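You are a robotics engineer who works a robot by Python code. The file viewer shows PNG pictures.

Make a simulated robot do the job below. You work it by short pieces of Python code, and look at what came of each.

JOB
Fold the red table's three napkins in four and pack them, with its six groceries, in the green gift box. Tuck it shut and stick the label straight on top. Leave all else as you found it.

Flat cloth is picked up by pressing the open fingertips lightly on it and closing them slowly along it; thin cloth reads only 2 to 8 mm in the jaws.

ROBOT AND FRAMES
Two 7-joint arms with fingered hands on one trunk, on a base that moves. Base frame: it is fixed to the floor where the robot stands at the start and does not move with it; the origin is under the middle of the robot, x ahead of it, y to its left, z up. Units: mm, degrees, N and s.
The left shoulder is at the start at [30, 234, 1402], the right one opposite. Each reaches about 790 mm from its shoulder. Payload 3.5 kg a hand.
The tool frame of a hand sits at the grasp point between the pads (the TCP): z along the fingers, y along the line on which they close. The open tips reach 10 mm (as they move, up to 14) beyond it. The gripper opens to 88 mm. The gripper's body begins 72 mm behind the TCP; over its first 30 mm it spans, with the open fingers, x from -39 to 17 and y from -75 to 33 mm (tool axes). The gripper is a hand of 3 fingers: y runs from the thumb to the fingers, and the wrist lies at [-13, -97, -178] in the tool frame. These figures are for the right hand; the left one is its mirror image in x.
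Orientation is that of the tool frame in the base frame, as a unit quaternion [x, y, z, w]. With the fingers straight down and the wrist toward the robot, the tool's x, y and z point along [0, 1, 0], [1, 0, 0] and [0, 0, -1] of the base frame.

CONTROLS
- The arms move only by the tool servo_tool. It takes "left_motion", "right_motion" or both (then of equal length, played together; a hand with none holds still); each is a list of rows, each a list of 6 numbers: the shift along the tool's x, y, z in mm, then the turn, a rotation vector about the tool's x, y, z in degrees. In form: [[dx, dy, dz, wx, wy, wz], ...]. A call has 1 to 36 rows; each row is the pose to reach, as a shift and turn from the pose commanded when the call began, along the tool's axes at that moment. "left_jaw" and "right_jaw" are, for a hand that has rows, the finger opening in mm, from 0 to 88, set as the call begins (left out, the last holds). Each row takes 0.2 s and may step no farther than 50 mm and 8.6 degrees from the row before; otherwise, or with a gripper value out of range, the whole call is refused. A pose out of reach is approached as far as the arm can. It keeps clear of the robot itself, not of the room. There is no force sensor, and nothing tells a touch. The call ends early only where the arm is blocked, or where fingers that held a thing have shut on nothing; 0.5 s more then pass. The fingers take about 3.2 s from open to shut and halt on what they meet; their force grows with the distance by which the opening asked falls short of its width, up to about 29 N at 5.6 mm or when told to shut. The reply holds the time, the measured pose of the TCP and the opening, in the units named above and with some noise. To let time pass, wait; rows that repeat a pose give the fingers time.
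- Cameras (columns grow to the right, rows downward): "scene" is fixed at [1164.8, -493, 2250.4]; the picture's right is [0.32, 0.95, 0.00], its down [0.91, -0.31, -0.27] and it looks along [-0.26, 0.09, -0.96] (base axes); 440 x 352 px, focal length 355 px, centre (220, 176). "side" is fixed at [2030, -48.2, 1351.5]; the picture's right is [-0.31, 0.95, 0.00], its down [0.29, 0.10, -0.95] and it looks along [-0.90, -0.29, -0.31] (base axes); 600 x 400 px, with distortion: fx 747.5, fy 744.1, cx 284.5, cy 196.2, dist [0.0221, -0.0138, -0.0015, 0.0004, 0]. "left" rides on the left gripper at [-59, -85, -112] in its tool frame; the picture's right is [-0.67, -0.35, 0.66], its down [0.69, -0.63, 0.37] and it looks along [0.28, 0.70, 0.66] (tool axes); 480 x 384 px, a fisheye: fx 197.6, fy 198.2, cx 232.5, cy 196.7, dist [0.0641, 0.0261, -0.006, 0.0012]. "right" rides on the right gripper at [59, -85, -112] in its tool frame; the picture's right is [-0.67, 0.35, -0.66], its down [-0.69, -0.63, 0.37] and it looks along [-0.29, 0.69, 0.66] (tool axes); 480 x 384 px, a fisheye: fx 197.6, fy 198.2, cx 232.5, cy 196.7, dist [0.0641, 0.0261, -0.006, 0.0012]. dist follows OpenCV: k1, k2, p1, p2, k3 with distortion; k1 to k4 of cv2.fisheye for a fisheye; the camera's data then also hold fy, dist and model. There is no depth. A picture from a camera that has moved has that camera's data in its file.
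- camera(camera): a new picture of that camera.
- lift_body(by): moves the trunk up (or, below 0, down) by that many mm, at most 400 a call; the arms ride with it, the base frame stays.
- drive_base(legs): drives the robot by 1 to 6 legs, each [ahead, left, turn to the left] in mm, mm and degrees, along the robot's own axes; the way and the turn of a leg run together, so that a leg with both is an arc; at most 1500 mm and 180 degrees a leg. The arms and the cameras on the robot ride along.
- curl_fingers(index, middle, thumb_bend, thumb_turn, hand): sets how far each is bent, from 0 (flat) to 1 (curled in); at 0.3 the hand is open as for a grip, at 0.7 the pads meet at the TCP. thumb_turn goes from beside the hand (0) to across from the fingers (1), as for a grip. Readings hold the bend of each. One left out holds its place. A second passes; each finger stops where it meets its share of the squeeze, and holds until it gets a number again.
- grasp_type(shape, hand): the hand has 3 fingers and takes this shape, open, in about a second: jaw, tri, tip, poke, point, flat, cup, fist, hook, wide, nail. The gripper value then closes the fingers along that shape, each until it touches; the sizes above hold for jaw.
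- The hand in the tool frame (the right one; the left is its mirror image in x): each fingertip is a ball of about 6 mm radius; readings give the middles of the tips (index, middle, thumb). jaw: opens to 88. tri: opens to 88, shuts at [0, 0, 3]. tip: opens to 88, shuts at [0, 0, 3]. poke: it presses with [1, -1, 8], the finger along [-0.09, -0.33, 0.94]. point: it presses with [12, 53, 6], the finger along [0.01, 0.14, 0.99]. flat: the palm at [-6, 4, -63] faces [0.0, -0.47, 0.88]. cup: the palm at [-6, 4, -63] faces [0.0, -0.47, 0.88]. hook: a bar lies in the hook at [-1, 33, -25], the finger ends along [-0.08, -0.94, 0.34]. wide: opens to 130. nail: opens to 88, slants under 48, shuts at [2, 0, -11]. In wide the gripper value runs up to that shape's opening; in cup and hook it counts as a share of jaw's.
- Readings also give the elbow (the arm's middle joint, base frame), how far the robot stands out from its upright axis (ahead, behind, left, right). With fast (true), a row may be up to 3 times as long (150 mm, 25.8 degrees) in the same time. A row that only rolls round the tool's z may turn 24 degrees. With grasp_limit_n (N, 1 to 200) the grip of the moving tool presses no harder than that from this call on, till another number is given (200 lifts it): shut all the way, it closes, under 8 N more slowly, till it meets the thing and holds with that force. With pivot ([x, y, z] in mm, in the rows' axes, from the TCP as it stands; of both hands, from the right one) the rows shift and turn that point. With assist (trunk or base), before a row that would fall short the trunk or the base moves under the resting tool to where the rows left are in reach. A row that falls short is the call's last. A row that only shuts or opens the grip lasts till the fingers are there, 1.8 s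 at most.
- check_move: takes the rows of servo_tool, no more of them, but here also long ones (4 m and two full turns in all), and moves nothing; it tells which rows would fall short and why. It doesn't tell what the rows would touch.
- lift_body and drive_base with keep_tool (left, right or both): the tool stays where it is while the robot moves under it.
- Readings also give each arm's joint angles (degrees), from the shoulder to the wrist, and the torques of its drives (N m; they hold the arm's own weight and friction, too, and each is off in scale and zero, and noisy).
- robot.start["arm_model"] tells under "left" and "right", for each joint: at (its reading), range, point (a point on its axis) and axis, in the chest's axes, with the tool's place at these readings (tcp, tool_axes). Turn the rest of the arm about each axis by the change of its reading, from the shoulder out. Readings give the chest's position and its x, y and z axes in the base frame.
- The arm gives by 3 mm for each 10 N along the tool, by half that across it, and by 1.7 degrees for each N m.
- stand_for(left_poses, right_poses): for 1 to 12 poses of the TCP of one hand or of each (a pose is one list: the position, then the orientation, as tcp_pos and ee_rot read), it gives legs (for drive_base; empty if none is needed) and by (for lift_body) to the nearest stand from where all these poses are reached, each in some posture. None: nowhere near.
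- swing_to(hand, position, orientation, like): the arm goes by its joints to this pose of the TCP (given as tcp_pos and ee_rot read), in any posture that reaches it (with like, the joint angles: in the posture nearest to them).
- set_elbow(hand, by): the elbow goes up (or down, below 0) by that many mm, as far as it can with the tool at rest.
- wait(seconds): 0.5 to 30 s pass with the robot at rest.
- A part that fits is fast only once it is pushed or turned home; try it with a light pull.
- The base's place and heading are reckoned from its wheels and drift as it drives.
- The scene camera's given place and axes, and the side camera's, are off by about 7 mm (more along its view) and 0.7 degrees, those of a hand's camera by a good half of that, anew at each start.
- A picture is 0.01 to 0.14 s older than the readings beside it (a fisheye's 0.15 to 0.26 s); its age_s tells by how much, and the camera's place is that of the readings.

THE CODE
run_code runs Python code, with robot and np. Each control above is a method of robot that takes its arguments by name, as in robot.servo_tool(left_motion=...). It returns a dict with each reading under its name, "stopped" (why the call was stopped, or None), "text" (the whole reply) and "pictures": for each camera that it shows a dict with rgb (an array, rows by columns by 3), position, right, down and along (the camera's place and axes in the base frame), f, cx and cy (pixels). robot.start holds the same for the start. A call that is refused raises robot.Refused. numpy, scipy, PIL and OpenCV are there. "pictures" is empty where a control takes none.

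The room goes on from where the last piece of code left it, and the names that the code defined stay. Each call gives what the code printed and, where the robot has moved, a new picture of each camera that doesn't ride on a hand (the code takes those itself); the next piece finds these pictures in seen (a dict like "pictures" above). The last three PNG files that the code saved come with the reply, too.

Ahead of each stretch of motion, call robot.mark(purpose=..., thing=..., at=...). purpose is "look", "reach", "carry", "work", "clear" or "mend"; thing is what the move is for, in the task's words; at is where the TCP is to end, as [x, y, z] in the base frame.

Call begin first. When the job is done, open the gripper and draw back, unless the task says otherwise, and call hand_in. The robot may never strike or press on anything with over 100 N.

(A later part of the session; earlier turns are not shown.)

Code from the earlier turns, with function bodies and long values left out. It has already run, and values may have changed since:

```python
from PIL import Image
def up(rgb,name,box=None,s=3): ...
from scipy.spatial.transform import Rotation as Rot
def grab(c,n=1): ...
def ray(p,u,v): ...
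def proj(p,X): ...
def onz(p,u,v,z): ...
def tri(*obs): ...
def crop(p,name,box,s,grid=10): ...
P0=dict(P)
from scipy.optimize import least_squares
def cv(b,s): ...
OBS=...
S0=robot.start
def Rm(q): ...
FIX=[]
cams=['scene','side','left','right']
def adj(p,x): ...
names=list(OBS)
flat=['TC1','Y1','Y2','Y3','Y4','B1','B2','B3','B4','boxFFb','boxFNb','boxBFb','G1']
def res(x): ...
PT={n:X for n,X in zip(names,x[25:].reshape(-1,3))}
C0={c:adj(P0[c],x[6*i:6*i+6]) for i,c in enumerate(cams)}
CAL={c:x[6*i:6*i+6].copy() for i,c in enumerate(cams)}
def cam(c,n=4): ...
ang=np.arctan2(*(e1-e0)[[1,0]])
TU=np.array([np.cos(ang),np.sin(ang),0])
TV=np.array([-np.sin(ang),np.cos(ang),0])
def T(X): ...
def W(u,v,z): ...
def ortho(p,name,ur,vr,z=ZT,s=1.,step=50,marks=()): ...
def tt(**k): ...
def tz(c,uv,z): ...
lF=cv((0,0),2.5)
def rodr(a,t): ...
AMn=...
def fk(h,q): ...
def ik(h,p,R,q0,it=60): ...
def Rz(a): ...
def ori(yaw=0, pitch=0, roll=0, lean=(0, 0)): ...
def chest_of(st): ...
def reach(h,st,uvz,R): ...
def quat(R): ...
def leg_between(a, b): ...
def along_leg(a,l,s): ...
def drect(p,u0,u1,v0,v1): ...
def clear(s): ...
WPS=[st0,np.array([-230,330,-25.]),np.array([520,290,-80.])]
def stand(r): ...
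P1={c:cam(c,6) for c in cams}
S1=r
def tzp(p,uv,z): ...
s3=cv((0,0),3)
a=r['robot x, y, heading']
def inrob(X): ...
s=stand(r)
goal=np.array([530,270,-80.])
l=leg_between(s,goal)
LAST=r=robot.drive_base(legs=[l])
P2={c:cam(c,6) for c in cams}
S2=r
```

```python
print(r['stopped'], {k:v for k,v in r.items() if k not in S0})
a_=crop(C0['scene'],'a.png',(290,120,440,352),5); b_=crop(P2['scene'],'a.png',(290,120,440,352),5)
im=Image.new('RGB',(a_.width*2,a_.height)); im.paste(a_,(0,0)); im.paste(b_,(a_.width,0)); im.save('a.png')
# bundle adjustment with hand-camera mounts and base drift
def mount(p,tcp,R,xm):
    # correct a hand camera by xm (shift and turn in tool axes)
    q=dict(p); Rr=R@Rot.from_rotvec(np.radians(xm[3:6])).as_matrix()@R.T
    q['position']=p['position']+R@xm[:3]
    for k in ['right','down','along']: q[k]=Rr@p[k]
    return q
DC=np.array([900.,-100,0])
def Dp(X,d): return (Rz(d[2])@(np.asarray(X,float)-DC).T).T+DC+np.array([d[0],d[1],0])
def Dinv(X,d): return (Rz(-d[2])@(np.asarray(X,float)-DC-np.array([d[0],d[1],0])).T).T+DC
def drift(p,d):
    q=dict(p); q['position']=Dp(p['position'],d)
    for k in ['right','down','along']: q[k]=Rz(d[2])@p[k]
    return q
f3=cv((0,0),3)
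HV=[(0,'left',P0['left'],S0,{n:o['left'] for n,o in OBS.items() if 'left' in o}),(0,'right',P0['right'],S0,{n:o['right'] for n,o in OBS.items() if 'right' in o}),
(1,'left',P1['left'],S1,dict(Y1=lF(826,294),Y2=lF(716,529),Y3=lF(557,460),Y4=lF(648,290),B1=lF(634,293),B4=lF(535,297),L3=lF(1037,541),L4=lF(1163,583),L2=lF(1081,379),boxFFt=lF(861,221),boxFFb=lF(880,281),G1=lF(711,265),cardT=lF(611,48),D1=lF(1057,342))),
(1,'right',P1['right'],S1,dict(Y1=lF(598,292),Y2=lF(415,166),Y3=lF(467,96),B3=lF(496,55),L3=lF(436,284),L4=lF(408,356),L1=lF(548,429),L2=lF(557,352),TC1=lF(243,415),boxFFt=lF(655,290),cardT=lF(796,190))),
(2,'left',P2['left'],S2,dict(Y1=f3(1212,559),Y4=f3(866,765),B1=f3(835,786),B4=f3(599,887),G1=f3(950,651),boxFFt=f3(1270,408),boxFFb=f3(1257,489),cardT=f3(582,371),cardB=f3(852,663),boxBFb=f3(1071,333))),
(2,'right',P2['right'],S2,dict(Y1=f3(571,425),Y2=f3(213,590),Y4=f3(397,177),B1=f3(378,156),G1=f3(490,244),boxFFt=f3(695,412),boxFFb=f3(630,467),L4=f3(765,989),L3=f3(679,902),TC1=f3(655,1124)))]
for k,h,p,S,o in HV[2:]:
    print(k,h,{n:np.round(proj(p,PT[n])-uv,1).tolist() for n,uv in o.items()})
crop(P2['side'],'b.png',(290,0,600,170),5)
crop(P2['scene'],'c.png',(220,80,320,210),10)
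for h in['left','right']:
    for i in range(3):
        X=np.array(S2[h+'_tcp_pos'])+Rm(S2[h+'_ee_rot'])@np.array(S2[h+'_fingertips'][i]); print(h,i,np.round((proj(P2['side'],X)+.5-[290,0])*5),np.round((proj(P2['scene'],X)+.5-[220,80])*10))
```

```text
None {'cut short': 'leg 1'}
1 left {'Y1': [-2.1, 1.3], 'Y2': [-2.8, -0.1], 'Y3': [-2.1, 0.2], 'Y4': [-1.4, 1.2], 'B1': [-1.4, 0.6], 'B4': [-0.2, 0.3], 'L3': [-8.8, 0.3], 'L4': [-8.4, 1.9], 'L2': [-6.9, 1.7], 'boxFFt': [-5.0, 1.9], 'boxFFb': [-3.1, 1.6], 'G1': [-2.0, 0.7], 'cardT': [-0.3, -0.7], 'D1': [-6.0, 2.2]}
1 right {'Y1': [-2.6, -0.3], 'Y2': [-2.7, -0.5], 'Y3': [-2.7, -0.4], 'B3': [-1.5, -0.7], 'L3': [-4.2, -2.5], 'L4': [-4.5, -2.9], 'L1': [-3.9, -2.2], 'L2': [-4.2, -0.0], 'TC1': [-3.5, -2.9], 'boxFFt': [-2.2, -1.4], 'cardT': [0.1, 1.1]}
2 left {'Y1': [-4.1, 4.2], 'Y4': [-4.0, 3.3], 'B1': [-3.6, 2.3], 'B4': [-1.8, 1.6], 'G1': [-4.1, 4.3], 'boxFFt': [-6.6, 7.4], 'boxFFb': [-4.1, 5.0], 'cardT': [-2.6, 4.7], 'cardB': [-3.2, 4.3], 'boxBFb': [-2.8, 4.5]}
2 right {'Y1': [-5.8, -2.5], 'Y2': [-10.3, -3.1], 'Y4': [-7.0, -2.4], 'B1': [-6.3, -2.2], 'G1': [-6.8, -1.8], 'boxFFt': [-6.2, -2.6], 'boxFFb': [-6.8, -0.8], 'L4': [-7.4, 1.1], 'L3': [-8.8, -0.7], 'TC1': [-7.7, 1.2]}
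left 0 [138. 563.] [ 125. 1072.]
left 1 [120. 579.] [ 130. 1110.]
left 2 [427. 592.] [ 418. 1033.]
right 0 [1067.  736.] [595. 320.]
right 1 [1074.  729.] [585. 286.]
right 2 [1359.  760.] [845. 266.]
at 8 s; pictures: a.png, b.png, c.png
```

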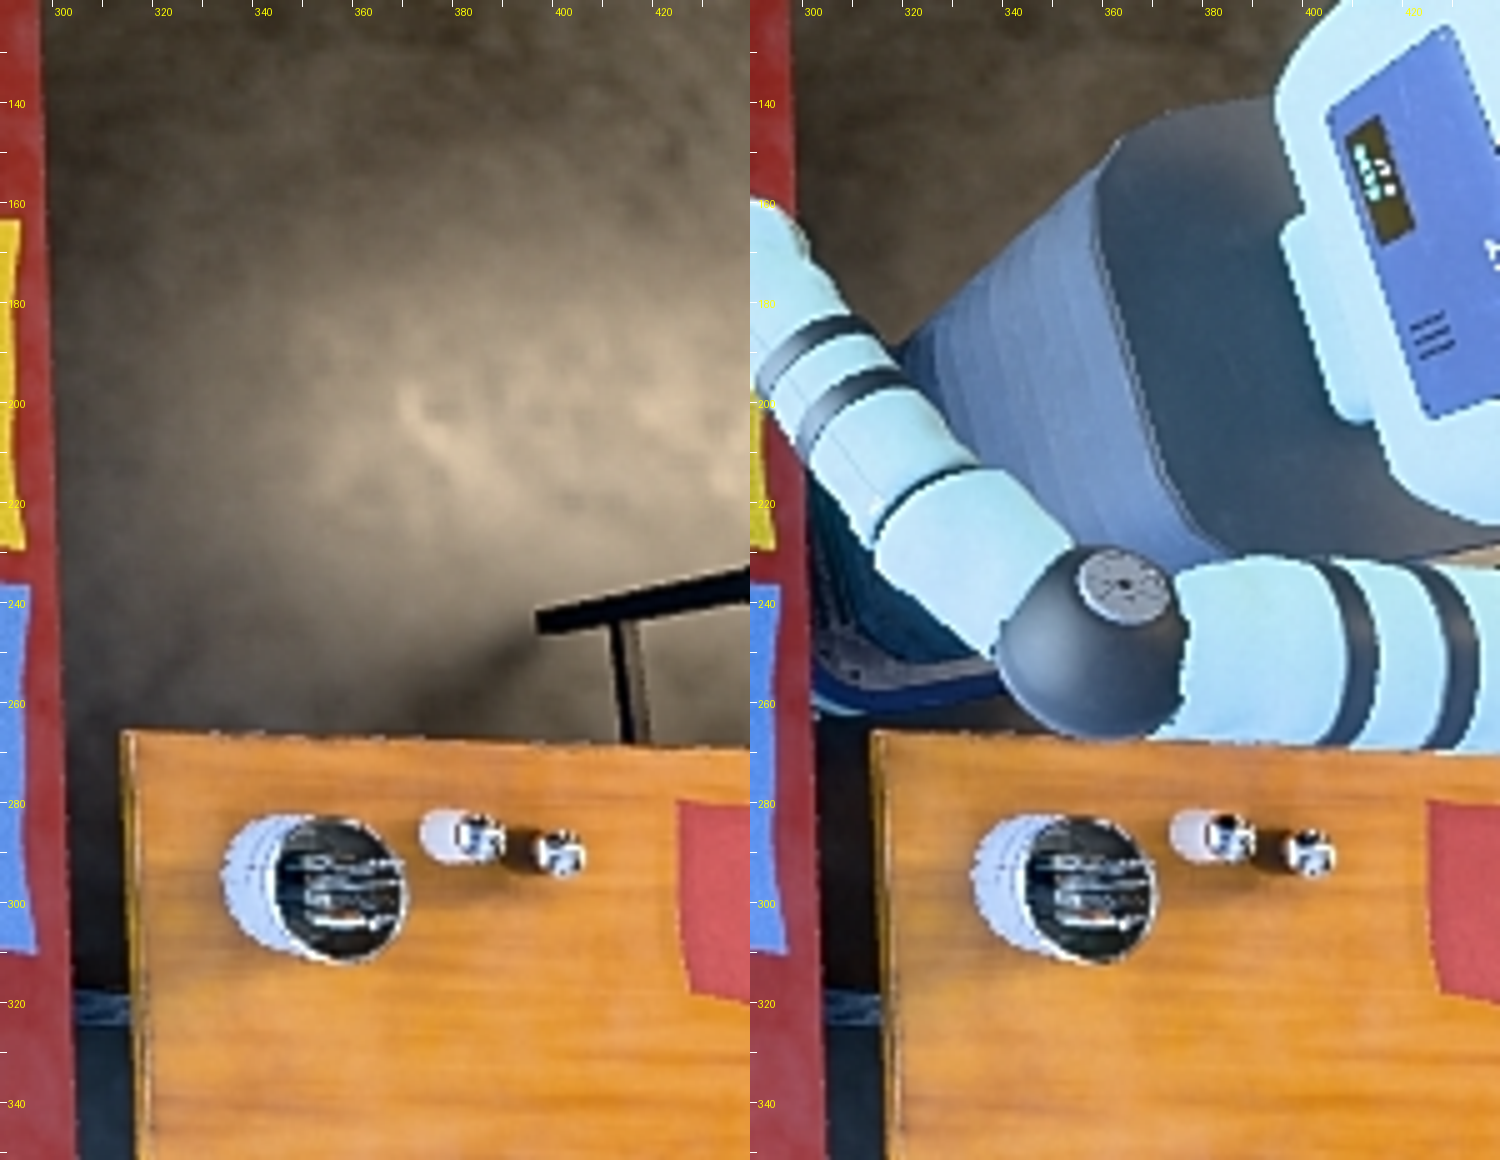

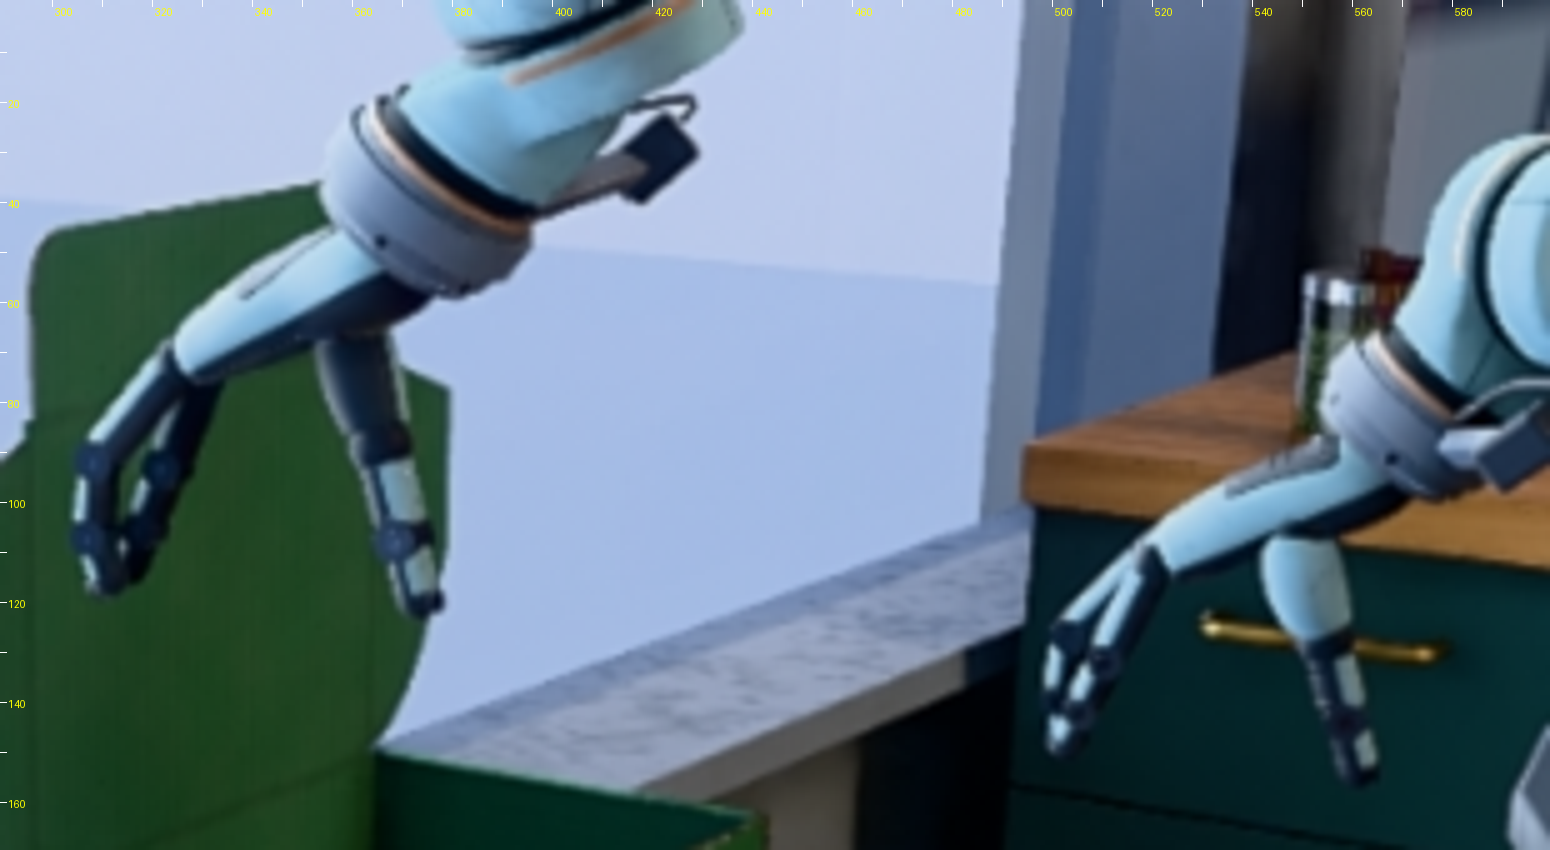

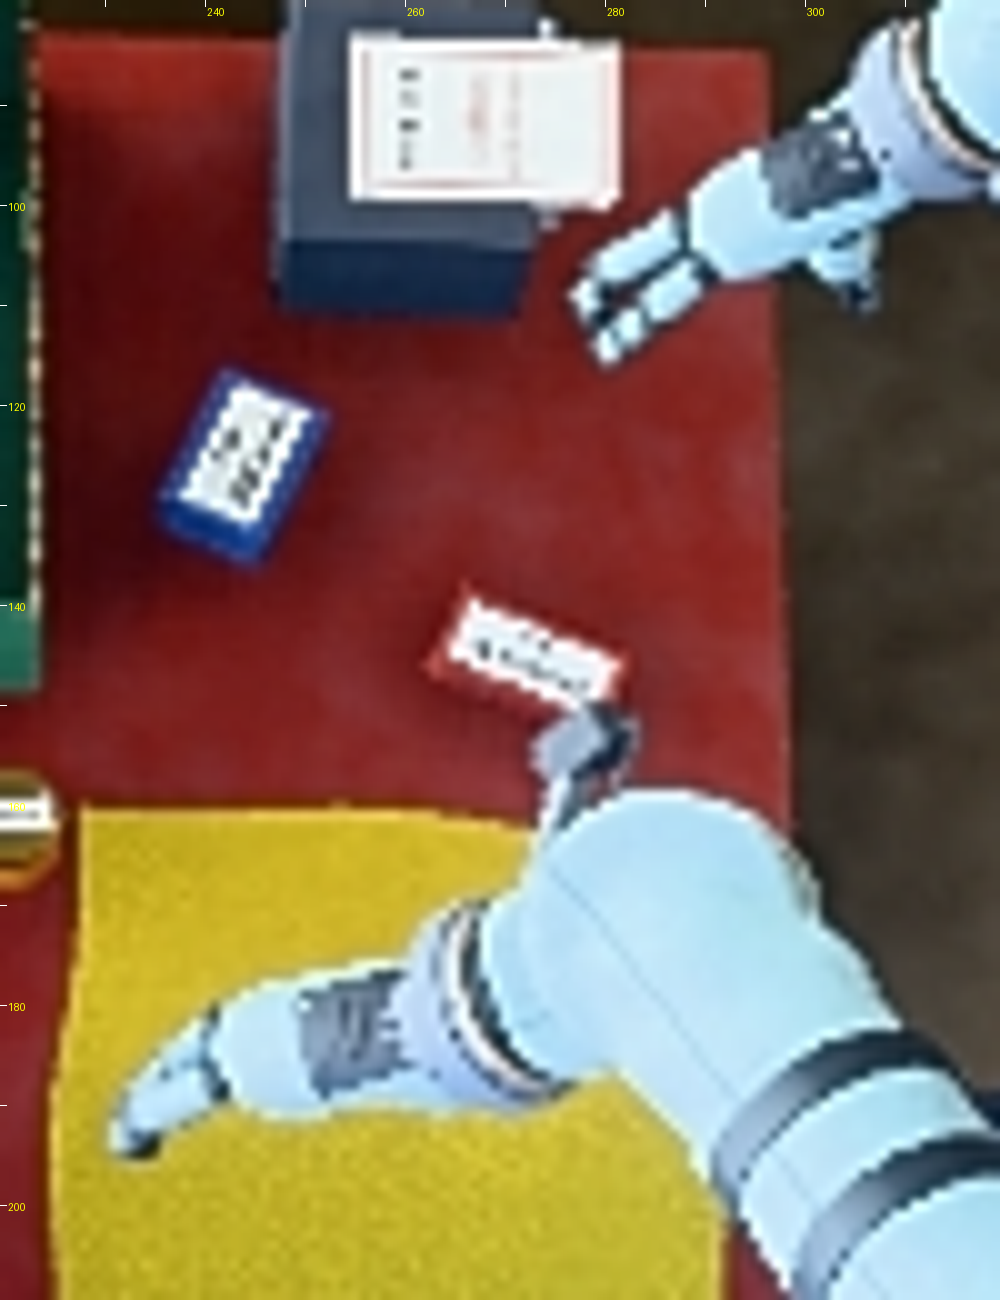

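```python
def tipw(S,h,i): return np.array(S[h+'_tcp_pos'])+Rm(S[h+'_ee_rot'])@np.array(S[h+'_fingertips'][i])
b5=cv((290,0),5); c10=cv((220,80),10)
FX=[(0,c,X,uv) for c,X,uv in FIX]+[(2,'side',tipw(S2,'left',1),b5(103,579)),(2,'side',tipw(S2,'left',2),b5(422,599)),(2,'side',tipw(S2,'right',0),b5(1061,741)),(2,'side',tipw(S2,'right',2),b5(1360,768)),(2,'scene',tipw(S2,'right',2),c10(861,293))]
def BA(nd):
    def res(x):
        C={'scene':adj(P0['scene'],x[0:6]),'side':adj(P0['side'],x[6:12])}; M={'left':x[12:18],'right':x[18:24]}
        Ds=np.r_[np.zeros(3),x[25:25+3*nd]].reshape(-1,3); X=dict(zip(names,x[25+3*nd:].reshape(-1,3))); r=[]
        for n in names:
            for c in C:
                if c in OBS[n]: r+=list((proj(C[c],X[n])-OBS[n][c])/0.4)
            if n in flat: r.append((X[n][2]-x[24]-(1 if n[0] in 'YBG' else 0))/0.7)
        for k,h,p,S,o in HV:
            q=drift(mount(p,None,Rm(S[h+'_ee_rot']),M[h]),Ds[k])
            r+=list(((proj(q,np.array([X[n] for n in o]))-np.array(list(o.values())))/0.5).ravel())
        for k,c,Xn,uv in FX: r+=list((proj(C[c],Dp(Xn,Ds[k]))-uv)/0.7)
        for i in range(4):
            sp,sr=(5,.5) if i<2 else (2.5,.3)
            r+=list(x[6*i:6*i+3]/sp)+list(x[6*i+3:6*i+6]/sr)
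        return np.array(r)
    s=least_squares(res,np.r_[CAL['scene'],CAL['side'],np.zeros(12),803,np.zeros(3*nd),np.array([PT[n] for n in names]).ravel()],loss='soft_l1'); return s
s=BA(2); x=s.x; print(np.round(x[:24].reshape(4,6),2),x[24],x[25:31],s.cost,len(s.fun))
CAL={'scene':x[0:6],'side':x[6:12],'left':x[12:18],'right':x[18:24]}; DR=x[28:31].copy(); DRS=[np.zeros(3),x[25:28],x[28:31]]
PT={n:X for n,X in zip(names,x[31:].reshape(-1,3))}
for n in names: print(n,np.round(T(PT[n]),1))
for k,c,Xn,uv in FX: print(k,c,np.round(proj(adj(P0[c],CAL[c]),Dp(Xn,DRS[k]))-uv,1))
```

```text
[[ 1.29  1.69  0.09 -0.25  0.5  -0.27]
 [-3.97 -1.    3.05  0.01 -0.7   0.29]
 [ 0.73  2.35  5.14 -0.16 -0.05  0.07]
 [-1.58 -4.38  1.58  0.45  0.22 -0.16]] 801.7000847609762 [ 4.82357584  0.38354349 -0.19689682  9.86136607 -0.44292982  0.11301897] 79.83830059598436 311
TC1 [ -4.4  -1.4 801.1]
Y1 [ 370.1 -305.9  802.2]
Y2 [378.  -24.5 802.6]
Y3 [658.7 -27.7 802.7]
Y4 [ 650.3 -309.7  802.4]
B1 [ 679.4 -306.9  802.7]
B2 [687.1 -25.6 802.6]
B3 [967.5 -27.3 802.6]
B4 [ 959.9 -311.2  802.5]
L1 [  36.9 -196.8  876. ]
L2 [ 114.2 -197.8  875.7]
L3 [116.  -83.4 875.3]
L4 [ 39.3 -82.7 875.7]
boxFFt [ 314.1 -327.6  885.4]
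boxFNt [  20.5 -335.3  885.3]
boxFFb [ 316.  -326.8  802.5]
boxFNb [  20.6 -335.5  803.6]
boxBFt [ 325.  -529.5  887.4]
boxBFb [ 322.8 -532.2  801.9]
D1 [ 133.7 -224.9  873.2]
D2 [  17.3 -223.6  875. ]
G1 [ 555.9 -354.1  802.9]
cardT [ 630.1 -534.2 1064.9]
cardB [ 630.2 -389.2  800.4]
cardB2 [1049.7 -383.5  805.3]
0 side [-0.4  0. ]
0 side [ 0.1 -0.4]
0 side [ 1.1 -0.4]
0 side [-0.5  0.5]
2 side [1.1 1.2]
2 side [-0.7 -0.1]
2 side [0.6 0.3]
2 side [-0.3 -0.2]
2 scene [-0.4  0.1]
at 8 s; pictures: none, as the robot has not moved
```

```python
from scipy.interpolate import PchipInterpolator
from scipy.spatial.transform import Slerp
ZT=802.
def cam(c,n=4):
    acc=None; ps=[]
    for i in range(n):
        rr=robot.camera(camera=c); p=rr['pictures'][c]; ps.append(p)
        acc=p['rgb'].astype(float) if acc is None else acc+p['rgb']
    q=dict(p); q['rgb']=np.clip(acc/n,0,255).astype(np.uint8)
    if c in('scene','side'): return adj(q,CAL[c])
    for k in ['position','right','down','along']: q[k]=np.mean([a[k] for a in ps],0)
    raw=dict(q); Rt=Rm(rd(1)[c+'_ee_rot'])
    q=drift(mount(q,None,Rt,CAL[c]),DR); q['raw']=raw; q['Rt']=Rt; return q
def rd(n=1):
    rs=[robot.camera(camera='scene') for i in range(n)]
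    if 'left_tcp_pos' not in rs[0]: return LAST
    o=dict(rs[-1])
    for h in['left','right']:
        for k in ['_tcp_pos','_joint torques','_fingertips','_width']: o[h+k]=np.mean([a[h+k] for a in rs],0)
        o[h+'_ee_rot']=Rot.from_quat([a[h+'_ee_rot'] for a in rs]).mean().as_quat()
    return o
print(robot.camera(camera='scene').keys())
CMD={}
def sync(hs=('left','right')):
    o=rd(4)
    for h in hs: CMD[h]=(np.array(o[h+'_tcp_pos'],float),Rm(o[h+'_ee_rot']))
def cur(h): return T(Dp(CMD[h][0],DR)),Rz(DR[2])@CMD[h][1]
def meas(h,o=None):
    o=o or LAST; return T(Dp(o[h+'_tcp_pos'],DR)),Rz(DR[2])@Rm(o[h+'_ee_rot'])
def tips(h,o=None):
    o=o or LAST; return np.array([T(Dp(tipw(o,h,i),DR)) for i in range(3)])
def told(uvz): return Dinv(W(*uvz),DR)
def mark(purpose,thing,uvz): robot.mark(purpose=purpose,thing=thing,at=[float(a) for a in told(uvz)])
def dvec(v): return np.array([v@TU,v@TV,v[2]])
def curve(h,wps):
    p0,R0=cur(h); ps=[p0];Rs=[R0]
    for w in wps:
        p,R=w if (len(w)==2) else (w,None)
        ps.append(np.array(p,float)); Rs.append(Rs[-1] if R is None else R)
    return np.array(ps),Rot.from_matrix(np.array(Rs))
def plan(left=None,right=None,step=40,astep=7.5,n=None,ease=True,linear=False):
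    H={h:curve(h,w) for h,w in [('left',left),('right',right)] if w is not None}
    def seg(ps,Rs): return np.maximum(np.maximum(np.linalg.norm(np.diff(ps,axis=0),axis=1)/step,np.degrees((Rs[:-1].inv()*Rs[1:]).magnitude())/astep),1e-3)
    sg={h:seg(*H[h]) for h in H}
    if len(H)==2 and len(sg['left'])==len(sg['right']):
        m=np.maximum(sg['left'],sg['right']); sg={h:m for h in H}
    L=max(a.sum() for a in sg.values())
    N=n or int(np.ceil(L+(1.2 if ease and L>1.5 else 0)))
    while True:
        w=np.ones(N)
        if ease and N>=3: w[0]=.55; w[-1]=.4
        if ease and N>=6: w[-2]=.8
        t=np.cumsum(w)/w.sum(); out={}; ok=True
        for h,(ps,Rs) in H.items():
            k=np.r_[0,np.cumsum(sg[h])]/sg[h].sum(); k[-1]=1; tt_=np.clip(t,0,1)
            P_=np.stack([np.interp(tt_,k,ps[:,i]) for i in range(3)],1) if (linear or len(ps)==2) else PchipInterpolator(k,ps)(tt_)
            R_=Slerp(k,Rs)(tt_); out[h]=list(zip(P_,R_.as_matrix()))
            d=np.linalg.norm(np.diff(np.vstack([ps[0],P_]),axis=0),axis=1); RR=Rot.concatenate([Rs[0],R_]); a=np.degrees((RR[:-1].inv()*RR[1:]).magnitude())
            if d.max()>49 or a.max()>8.3: ok=False
        if ok: return out
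        N+=1
def rows(h,poses):
    p0,R0=CMD[h]; o=[]
    for p,R in poses:
        o.append([float(a) for a in np.r_[R0.T@(told(p)-p0),np.degrees(Rot.from_matrix(R0.T@Rz(-DR[2])@R).as_rotvec())]])
    return o
def chk(pl):
    r=robot.check_move(**{h+'_motion':rows(h,pl[h][:36]) for h in pl}); print('CHECK',{h:len(pl[h]) for h in pl},r['text']); return r
def show(o=None,hs=('left','right')):
    o=o or LAST
    for h in hs:
        p,R=meas(h,o); pc,Rc=cur(h)
        print(h,'tcp',np.round(p,1),'err',np.round(p-pc,1),'rot err %.1f'%np.degrees(Rot.from_matrix(R@Rc.T).magnitude()),'w',np.round(o[h+'_width'],1),'tipz',np.round(tips(h,o)[:,2]-6,1),'elbow',np.round(T(Dp(o[h+'_elbow'],DR))),'q',np.round(o[h+'_joint angles']))
def run(pl,lj=None,rj=None,quiet=False,**kw):
    global LAST
    N=len(next(iter(pl.values())))
    for i in range(0,N,36):
        a={h+'_motion':rows(h,pl[h][i:i+36]) for h in pl}
        if lj is not None: a['left_jaw']=lj
        if rj is not None: a['right_jaw']=rj
        LAST=r=robot.servo_tool(**a,**kw)
        extra={k:v for k,v in r.items() if k not in S0}
        if r['stopped'] or extra: print('!!',r['stopped'],extra)
        for h in pl:
            p,R=pl[h][i:i+36][-1]; CMD[h]=(told(p),Rz(-DR[2])@R)
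        if r['stopped']:
            sync(list(pl)); show(); raise RuntimeError('stopped: '+str(r['stopped']))
    if not quiet: print('t',r['time_s'],'rows',N,'trunk',r['trunk travel left (down, up)']); show(hs=list(pl))
    return r
def go(left=None,right=None,lj=None,rj=None,step=40,astep=7.5,n=None,ease=True,linear=False,quiet=False,**kw):
    return run(plan(left,right,step,astep,n,ease,linear),lj,rj,quiet,**kw)
sync(); show()
mark('reach','yellow napkin',(640,-50,850))
LAST=r=robot.lift_body(by=-230,keep_tool='right'); print(r['text']); sync(); show()
```

```text
dict_keys(['stopped', 'text', 'taken', 'pictures'])
left tcp [ 568.8 -238.5 1103.3] err [0. 0. 0.] rot err 0.0 w 87.8 tipz [1095.4 1092.8 1096.6] elbow [ 777.    5. 1407.] q [  95.   13. -102.   73. -138.   70. -104.]
right tcp [ 231.1  -63.3 1006.6] err [0. 0. 0.] rot err 0.0 w 87.8 tipz [998.1 997.3 999.9] elbow [  99.  300. 1165.] q [-26.  39.   6. 129.  52. -74.  34.]
time_s: 10.1
left_tcp_pos: [910.5, -316.2, 1000.7]
left_ee_rot: [0.997, -0.078, 0.0, -0.002]
left_width: 87.8
left_shape: jaw
left_bend: [0.3, 0.3, 0.3, 0.97]
left_fingertips: [[-4.2, 49.3, 1.6], [8.6, 49.8, 4.2], [0.0, -49.7, 1.0]]
left_joint angles: [97.0, 14.5, -101.9, 75.6, -139.4, 71.3, -102.7]
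left_joint torques: [9.7, 4.38, 6.24, -0.82, -0.21, -0.14, 0.06]
left_elbow: [1194.0, -173.0, 1305.0]
right_tcp_pos: [655.7, -34.0, 1007.4]
right_ee_rot: [0.997, -0.08, 0.001, -0.001]
right_width: 87.8
right_shape: jaw
right_bend: [0.3, 0.3, 0.3, 0.97]
right_fingertips: [[5.4, 49.5, 2.3], [-9.4, 50.0, 3.1], [0.5, -50.0, 0.9]]
right_joint angles: [-24.5, 50.7, 18.0, 142.4, 70.7, -89.7, 51.0]
right_joint torques: [0.38, 7.14, 3.44, 1.97, -0.17, 0.24, 0.02]
right_elbow: [609.1, 336.0, 1108.0]
right hand out of reach, approached as far as the arm can: row 1
trunk travel left (down, up): [-351.0, 103.0]
robot x, y, heading: [1072.2, 189.7, -99.1]
stands out: [590.0, 260.0, 300.0, 550.0]
chest position: [1067.6, 209.1, 1276.9]
chest axes: [[-0.1593, -0.9867, -0.031], [0.9872, -0.1594, 0.0016], [-0.0065, -0.0304, 0.9995]]
left tcp [ 566.6 -237.5 1000.7] err [0. 0. 0.] rot err 0.0 w 87.8 tipz [992.9 990.3 993.9] elbow [ 782.   -4. 1305.] q [  97.   14. -102.   76. -139.   71. -103.]
right tcp [ 228.7  -63.1 1007.4] err [0. 0. 0.] rot err 0.0 w 87.8 tipz [ 999.   998.2 1000.6] elbow [  55.  267. 1108.] q [-24.  51.  18. 142.  71. -90.  51.]
at 10 s; pictures: scene, side
```

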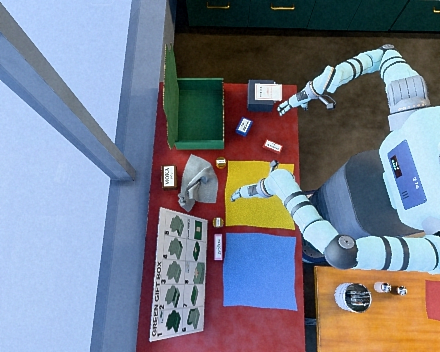

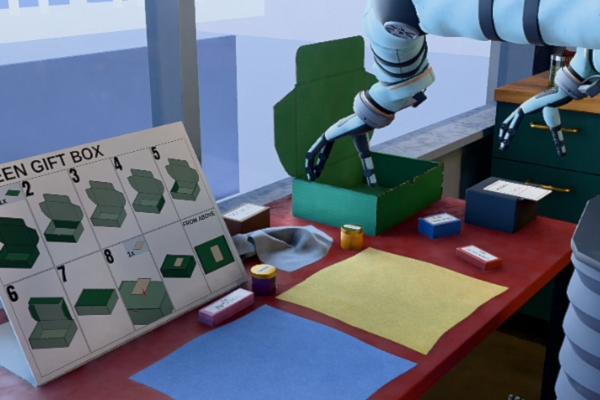

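```python
def rd(n=1): return LAST
print(robot.camera(camera='left')['text'])
pl=plan(left=[((625,-60,935),ori(-45))],right=[((404,-52,935),ori(45))]); r=chk(pl); print({k:v for k,v in r.items() if k not in('pictures','text')})
def ikc(h,poses,o=None,dz=0,q0=None,pr=True):
    o=o or LAST; c=np.array(o['chest position'])+[0,0,dz]; Rc=np.array(o['chest axes']).T; q=np.array(o[h+'_joint angles'] if q0 is None else q0); out=[]
    for p,R in poses:
        q,e=ik(h,Rc.T@(told(p)-c),Rc.T@Rz(-DR[2])@R,q); el=T(Dp(Rc@fk(h,q)[2][3]+c,DR)); out.append((q,e,el))
    if pr: print(h,'maxerr',np.round([a[1] for a in out]),'q',np.round(out[-1][0]),'elbow',np.round(out[-1][2]))
    return out
for h in pl: ikc(h,pl[h])
print(np.round(T(Dp(np.array(LAST['chest axes']).T@fk('left',LAST['left_joint angles'])[0]+LAST['chest position'],DR))))
```

```text
taken
CHECK {'left': 9, 'right': 9} every row is in reach
left fingertips at the last pose, as now bent (base frame): [[982.0, -186.0, 934.0], [987.0, -199.0, 933.0], [1075.0, -150.0, 935.0]]
right fingertips at the last pose, as now bent (base frame): [[850.0, -127.0, 933.0], [838.0, -134.0, 932.0], [805.0, -39.0, 934.0]]
{'stopped': None, 'every row is in reach': '', 'left fingertips at the last pose, as now bent (base frame)': [[982.0, -186.0, 934.0], [987.0, -199.0, 933.0], [1075.0, -150.0, 935.0]], 'right fingertips at the last pose, as now bent (base frame)': [[850.0, -127.0, 933.0], [838.0, -134.0, 932.0], [805.0, -39.0, 934.0]]}
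left maxerr [0. 0. 0. 0. 0. 0. 0. 0. 0.] q [  81.   43. -106.  117. -161.   42. -123.] elbow [ 940.   48. 1266.]
right maxerr [1. 4. 4. 3. 0. 0. 0. 0. 0.] q [ -3.  44. -21. 136.  57. -84.  35.] elbow [ 106.  181. 1051.]
[ 569. -236. 1003.]
at 10 s; pictures: scene, side
```

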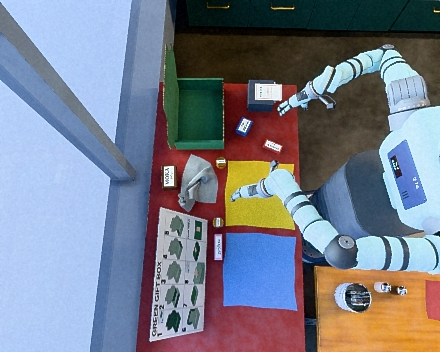

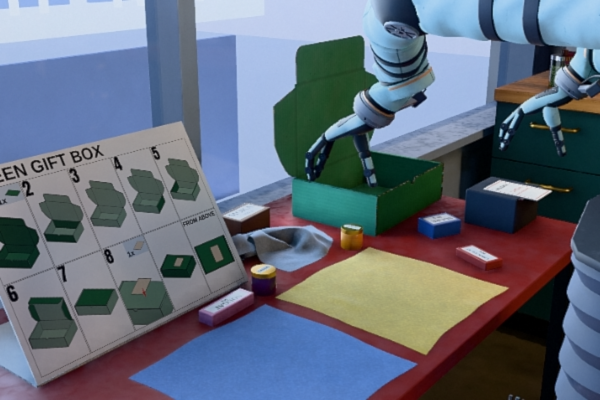

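```python
k=np.sqrt(.5)
Y2=T(PT['Y2']);Y3=T(PT['Y3'])
gR=np.array([Y2[0]+33*k,Y2[1]-33*k]); gL=np.array([Y3[0]-33*k,Y3[1]-33*k])
mark('reach','yellow napkin',(*gR,812))
go(left=[((*gL,935),ori(-45))],right=[((*gR,935),ori(45))],lj=36,rj=36)
LAST=r=robot.lift_body(by=-100); sync(); show(); print(r['text'])
PL=cam('left');PR=cam('right')
ur=(330,720);vr=(-350,30)
a_=ortho(PL,None,ur,vr,s=2,marks=tips('left')[:,:2]); b_=ortho(PR,None,ur,vr,s=2,marks=tips('right')[:,:2])
def side_by(name,*ims):
    im=Image.new('RGB',(sum(i.width for i in ims),max(i.height for i in ims))); x=0
    for i in ims: im.paste(i,(x,0)); x+=i.width
    im.save(name)
side_by('a.png',a_,b_)
def big(p,s=1.7): 
    im=Image.fromarray(p['rgb']); return im.resize((int(im.width*s),int(im.height*s)),Image.LANCZOS)
side_by('b.png',big(PL),big(PR))
```

```text
!! None {"left joints allow a turn about the tool's z of": [140.0, 0.0], "right joints allow a turn about the tool's z of": [80.0, -280.0]}
t 13.0 rows 9 trunk [-351.0, 103.0]
left tcp [636.7 -50.6 935.1] err [1.4 0.5 0.1] rot err 0.3 w 36.5 tipz [925.5 926.2 927.5] elbow [ 950.   56. 1272.] q [  82.   45. -108.  120. -164.   42. -121.]
right tcp [402.6 -46.4 935.7] err [1.2 1.5 0.7] rot err 0.2 w 36.9 tipz [927.3 927.6 927.1] elbow [ 115.  197. 1041.] q [ -6.  41. -19. 138.  58. -86.  33.]
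left tcp [636.6 -50.1 836.8] err [0. 0. 0.] rot err 0.0 w 36.5 tipz [827.1 827.8 829.3] elbow [ 979.   59. 1117.] q [  73.   49.  -93.  126. -164.   55. -137.]
right tcp [401.8 -46.1 836.3] err [0. 0. 0.] rot err 0.0 w 36.9 tipz [827.9 828.1 827.7] elbow [ 69. 144. 995.] q [  0.  57. -27. 143.  51. -76.  46.]
time_s: 14.8
left_tcp_pos: [1042.0, -165.4, 836.8]
left_ee_rot: [0.84, -0.542, 0.002, 0.0]
left_width: 36.5
left_shape: jaw
left_bend: [0.54, 0.54, 0.53, 1.0]
left_fingertips: [[-5.0, 24.0, 3.6], [9.3, 23.3, 3.0], [-0.1, -25.6, 1.6]]
left_joint angles: [72.9, 49.2, -93.3, 126.0, -164.1, 55.1, -137.3]
left_joint torques: [7.0, 2.95, 6.07, 1.49, -0.22, -0.23, 0.13]
left_elbow: [1401.0, -184.0, 1117.0]
right_tcp_pos: [823.7, -79.0, 836.3]
right_ee_rot: [0.978, 0.21, -0.001, 0.0]
right_width: 36.9
right_shape: jaw
right_bend: [0.54, 0.53, 0.53, 1.0]
right_fingertips: [[4.5, 24.2, 2.4], [-9.1, 24.6, 2.2], [0.2, -24.7, 2.6]]
right_joint angles: [0.5, 57.1, -27.3, 142.8, 50.7, -75.7, 46.2]
right_joint torques: [2.54, 6.19, 2.95, 3.11, -0.16, 0.24, 0.01]
right_elbow: [579.0, 216.0, 995.0]
trunk travel left (down, up): [-251.0, 203.0]
robot x, y, heading: [1072.1, 189.6, -99.1]
stands out: [400.0, 260.0, 460.0, 560.0]
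chest position: [1064.9, 184.2, 1174.7]
chest axes: [[-0.1584, -0.9809, -0.1126], [0.9872, -0.1594, 0.0006], [-0.0186, -0.1111, 0.9936]]
at 15 s; pictures: scene, side, a.png, b.png
```

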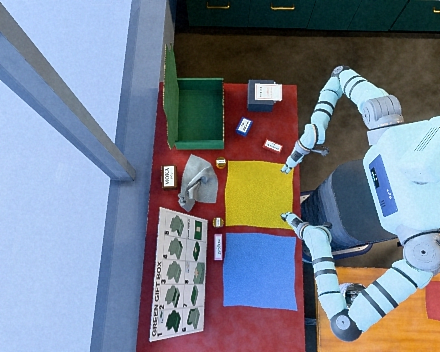

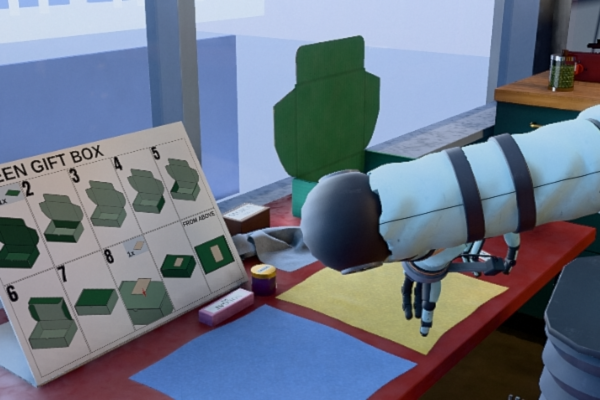

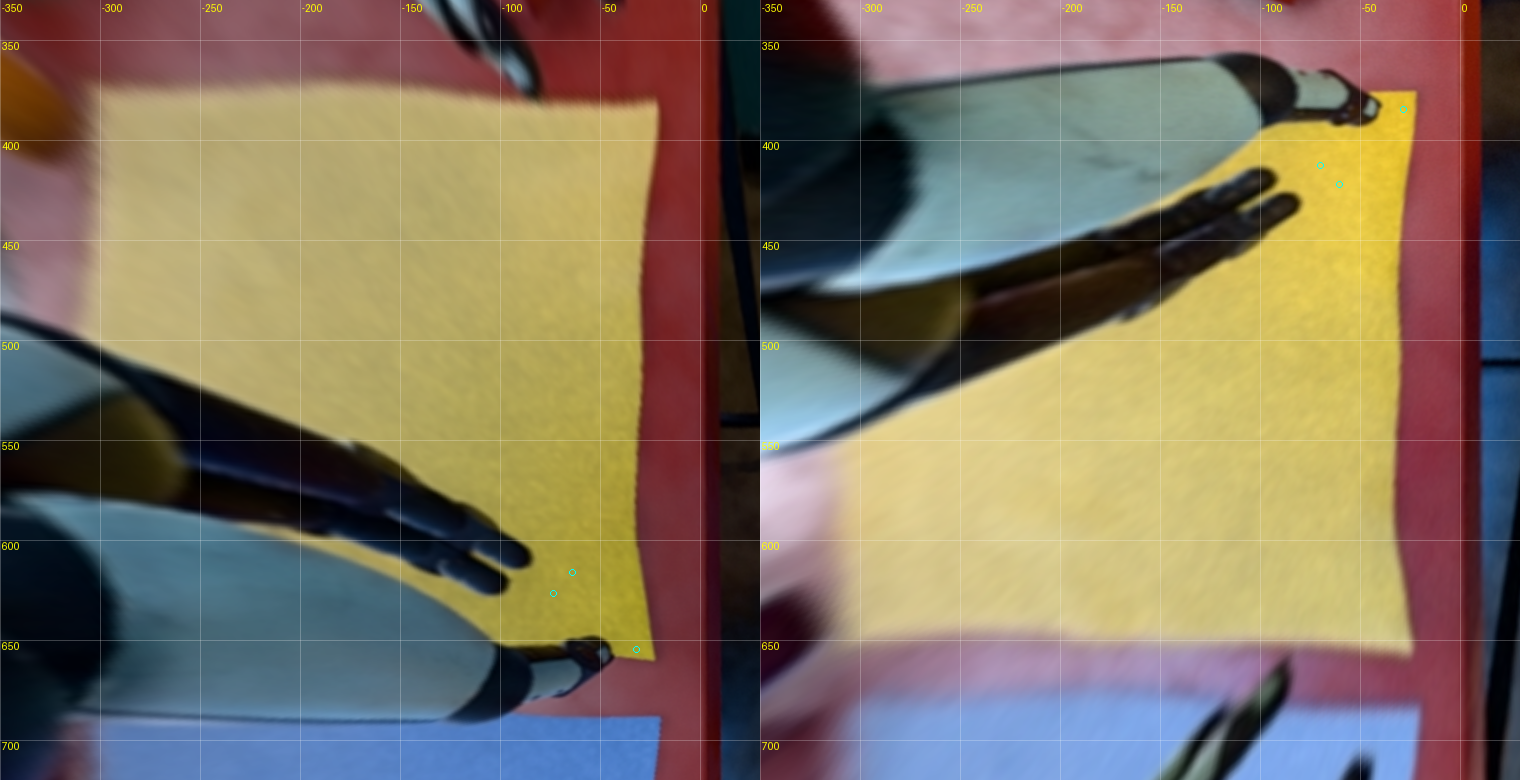

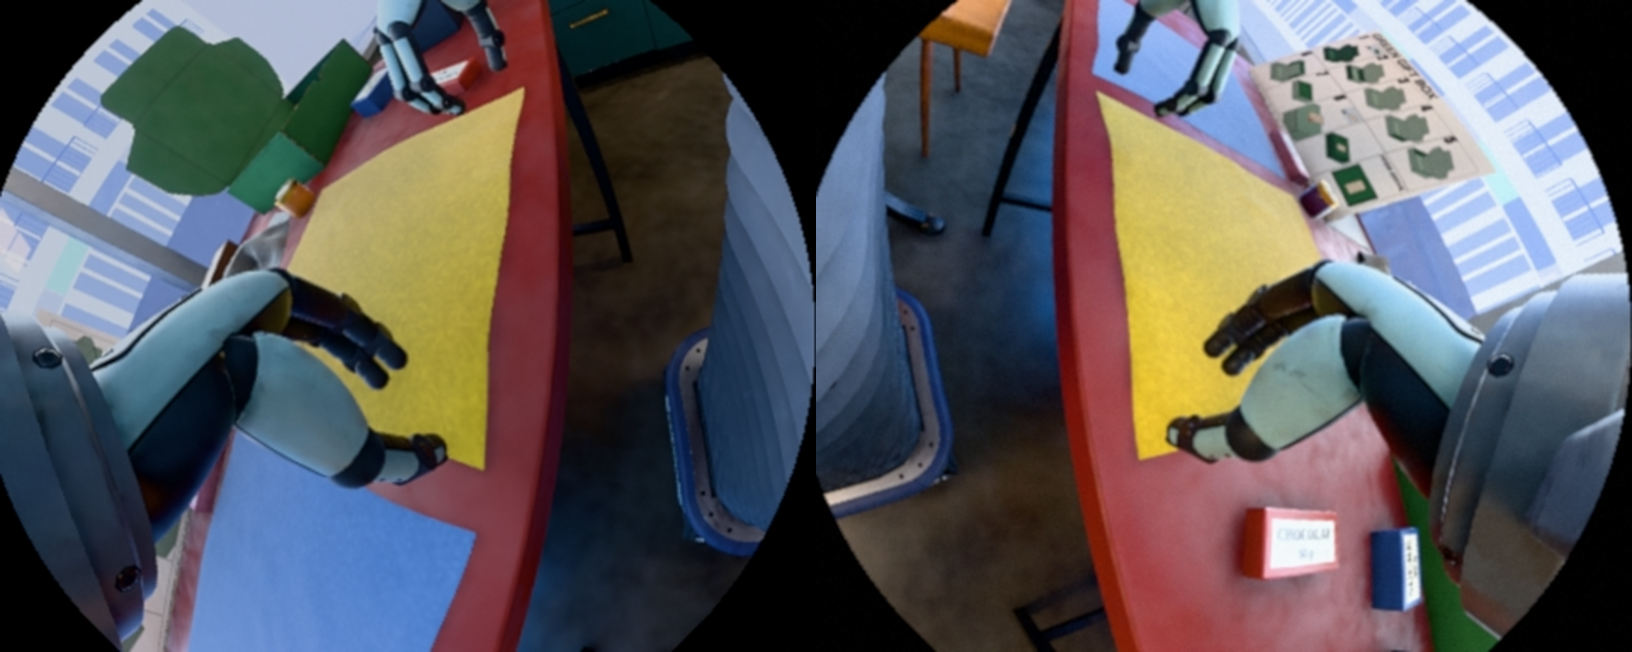

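```python
def run(pl,lj=None,rj=None,quiet=False,**kw):
    global LAST
    N=len(next(iter(pl.values())))
    for i in range(0,N,36):
        a={h+'_motion':rows(h,pl[h][i:i+36]) for h in pl}
        if lj is not None: a['left_jaw']=lj
        if rj is not None: a['right_jaw']=rj
        LAST=r=robot.servo_tool(**a,**kw)
        extra={k:v for k,v in r.items() if k not in S0 and 'allow a turn' not in k}
        if r['stopped'] or extra: print('!!',r['stopped'],extra)
        for h in pl:
            p,R=pl[h][i:i+36][-1]; CMD[h]=(told(p),Rz(-DR[2])@R)
        if r['stopped'] or any('reach' in k or 'short' in k for k in extra):
            show(); sync(list(pl)); raise RuntimeError('stopped: '+str(r['stopped']))
    if not quiet: print('t',r['time_s'],'rows',N,'trunk',r['trunk travel left (down, up)']); show(hs=list(pl))
    return r
def force(h,o,o0):
    # change of the force on the tool from the change of the joint torques (N, table axes)
    Rc=np.array(o['chest axes']).T; pp,RR,pts,axs=fk(h,o[h+'_joint angles']); J=np.cross(axs,(pp-pts)/1000.)
    dt=np.array(o[h+'_joint torques'])-np.array(o0[h+'_joint torques']); w=np.array([1,1,1,1,3,3,3.])
    F=np.linalg.lstsq(J*w[:,None],-dt*w,rcond=None)[0]; return np.round(dvec(Rc@F),1)
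o0=LAST
go(left=[((*gL,809.5),ori(-45))],right=[((*gR,809.5),ori(45))],n=4)
for h in['left','right']: print(force(h,LAST,o0),LAST[h+'_fingertips'],LAST[h+'_bend'])
def both(name='a.png',s=1.7,n=3):
    global PL,PR
    PL=cam('left',n);PR=cam('right',n); side_by(name,big(PL,s),big(PR,s))
def zoom(p,uvz,half=60,s=6):
    c=proj(p,W(*uvz)); b=(int(c[0]-half),int(c[1]-half),int(c[0]+half),int(c[1]+half))
    return Image.fromarray(p['rgb']).crop(b).resize((int(2*half*s),int(2*half*s)),Image.LANCZOS)
PL=cam('left');PR=cam('right'); side_by('a.png',zoom(PL,cur('left')[0]),zoom(PR,cur('right')[0]))
```

```text
!! None {'left hand out of reach, approached as far as the arm can': 'row 4 (row 4: joint 5 at its end (1 is at the shoulder); short by 3.0 mm and 0.0 degrees)'}
left tcp [636.5 -51.3 811.5] err [ 1.1 -0.2  2. ] rot err 0.4 w 36.5 tipz [802.  802.5 803.9] elbow [ 982.  109. 1030.] q [  52.   46.  -74.  122. -164.   63. -160.]
right tcp [402.6 -48.4 810. ] err [ 1.2 -0.6  0.5] rot err 0.2 w 36.9 tipz [801.6 801.8 801.4] elbow [ 74. 153. 985.] q [ -1.  55. -29. 138.  47. -71.  42.]
Traceback (most recent call last):
  File "code17", line 24, in <module>
    go(left=[((*gL,809.5),ori(-45))],right=[((*gR,809.5),ori(45))],n=4)
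    ~~^^^^^^^^^^^^^^^^^^^^^^^^^^^^^^^^^^^^^^^^^^^^^^^^^^^^^^^^^^^^^^^^^
  File "code14", line 92, in go
    return run(plan(left,right,step,astep,n,ease,linear),lj,rj,quiet,**kw)
  File "code17", line 15, in run
    show(); sync(list(pl)); raise RuntimeError('stopped: '+str(r['stopped']))
                            ^^^^^^^^^^^^^^^^^^^^^^^^^^^^^^^^^^^^^^^^^^^^^^^^^
RuntimeError: stopped: None
at 16 s; pictures: scene, side
```

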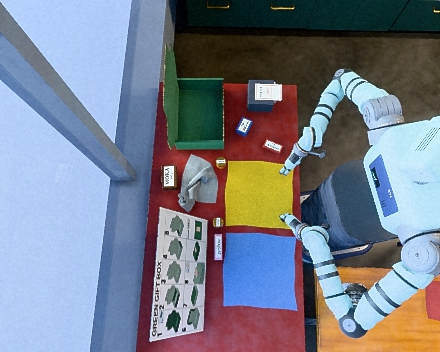

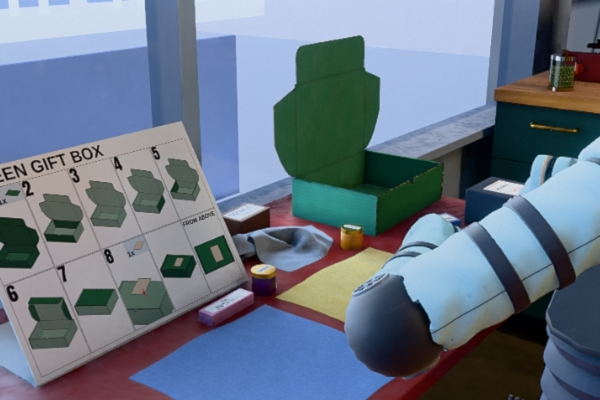

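```python
def family(h,p,R,o=None,flip=0,ch=None):
    o=o or LAST; c=np.array(o['chest position']); Rc=np.array(o['chest axes']).T
    if ch is not None: c,Rc=ch
    pl_=Rc.T@(told(p)-c); Rl=Rc.T@Rz(-DR[2])@R; rg=AMn[h]['rg'].copy(); AMn[h]['rg']=np.array([[-400,400]]*7,float); out=[]
    try:
        q0,e=ik(h,pl_,Rl,[20,40,-30,90,30,-60,30])
        for sgn in(1,-1):
            q=q0.copy(); prev=None
            for i in range(16):
                pp,RR,pts,axs=fk(h,q); J=np.vstack([np.cross(axs,pp-pts).T,200*axs.T]); nv=np.linalg.svd(J)[2][-1]
                if prev is None: nv*=sgn*np.sign(nv[2])
                elif nv@prev<0: nv=-nv
                prev=nv; q,e=ik(h,pl_,Rl,q+nv*14); qq=q.copy()
                if flip: qq[4]-=180;qq[5]*=-1;qq[6]-=180
                out.append((T(Dp(Rc@fk(h,q)[2][3]+c,DR)),qq,e,np.min(np.minimum(qq-rg[:,0],rg[:,1]-qq))))
    finally: AMn[h]['rg']=rg
    return sorted(out,key=lambda a:a[1][2])
for el,q,e,m in family('left',(*gL,810),ori(-45))[::2]: print(np.round(el),np.round(q),round(e),round(m))
print()
for el,q,e,m in family('left',(620,-275,815),ori(-30,15))[::2]: print(np.round(el),np.round(q),round(e),round(m))
C0={c:adj(P0[c],CAL[c]) for c in['scene','side']}
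for h in['left','right']: C0[h]=mount(P0[h],None,Rm(S0[h+'_ee_rot']),CAL[h])
l6=cv((130,60),6); s5=cv((290,120),5)
print('pot rim',tt(scene=s5(338,887),left=l6(435,325)),'cutlery top',tt(scene=s5(365,890),left=l6(370,275)))
```

```text
[ 778.  -20. 1266.] [ 117.   15. -147.  120.   -7.  -46.  164.] 0 0
[ 836.  -18. 1246.] [ 110.   25. -139.  120.    2.  -42.  143.] 0 8
[ 885.   -8. 1217.] [ 102.   34. -130.  121.   12.  -41.  122.] 0 17
[ 926.   10. 1181.] [  92.   40. -119.  121.   24.  -43.  102.] 0 23
[ 957.   35. 1136.] [  80.   45. -106.  121.   34.  -47.   84.] 0 23
[ 977.   67. 1085.] [ 67.  47. -91. 121.  43. -54.  68.] 0 23
[ 980.  106. 1029.] [ 52.  45. -75. 121.  50. -63.  55.] 0 23
[962. 150. 971.] [ 38.  39. -59. 121.  54. -74.  42.] 0 23
[886. 219. 897.] [ 19.  22. -38. 120.  56. -91.  24.] 0 24
[805. 255. 872.] [  10.    6.  -26.  120.   54. -103.   11.] 0 24
[715. 273. 877.] [   3.  -11.  -16.  119.   48. -110.   -4.] 0 12
[633. 273. 908.] [  -1.  -29.   -8.  119.   39. -113.  -20.] 0 -6
[572. 257. 956.] [  -3.  -45.    2.  119.   28. -112.  -38.] 0 -22
[ 535.  234. 1006.] [   2.  -58.   15.  119.   18. -107.  -54.] 0 -35
[ 520.  215. 1039.] [  15.  -66.   33.  120.   12. -104.  -64.] 0 -43
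[ 515.  205. 1055.] [  33.  -69.   54.  121.   11. -102.  -69.] 0 -46

[ 780.  -28. 1204.] [ 106.   12. -144.   76.  -19.  -29.  178.] 0 -6
[ 816.  -26. 1188.] [ 100.   19. -133.   76.  -11.  -25.  156.] 0 14
[ 843.  -21. 1169.] [  95.   23. -123.   77.    0.  -23.  133.] 0 24
[ 865.  -13. 1146.] [  89.   27. -113.   77.   12.  -23.  111.] 0 34
[ 882.   -2. 1118.] [  82.   29. -102.   77.   24.  -25.   90.] 0 45
[ 894.   14. 1083.] [ 74.  30. -88.  77.  34. -29.  69.] 0 53
[ 896.   35. 1040.] [ 64.  28. -73.  77.  41. -35.  51.] 0 51
[881.  61. 994.] [ 54.  23. -56.  77.  45. -43.  34.] 0 46
[821.  99. 938.] [ 41.   8. -30.  76.  43. -56.  11.] 0 31
[763. 117. 923.] [ 36.  -5. -13.  76.  38. -63.  -3.] 0 18
[703. 125. 929.] [ 35. -18.   5.  75.  31. -68. -18.] 0 5
[653. 123. 953.] [ 39. -30.  24.  76.  23. -70. -32.] 0 -7
[618. 114. 985.] [ 48. -38.  45.  76.  16. -70. -45.] 0 -15
[ 597.  102. 1017.] [ 60. -43.  66.  77.  11. -69. -56.] 0 -20
[ 585.   88. 1047.] [ 73. -45.  88.  77.   6. -68. -65.] 0 -22
[ 581.   73. 1078.] [ 87. -44. 109.  77.   2. -65. -75.] 0 -21
pot rim (array([911., 184., 851.]), [4.2, 4.2]) cutlery top (array([909., 180., 921.]), [1.3, 1.3])
at 16 s; pictures: none, as the robot has not moved
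```

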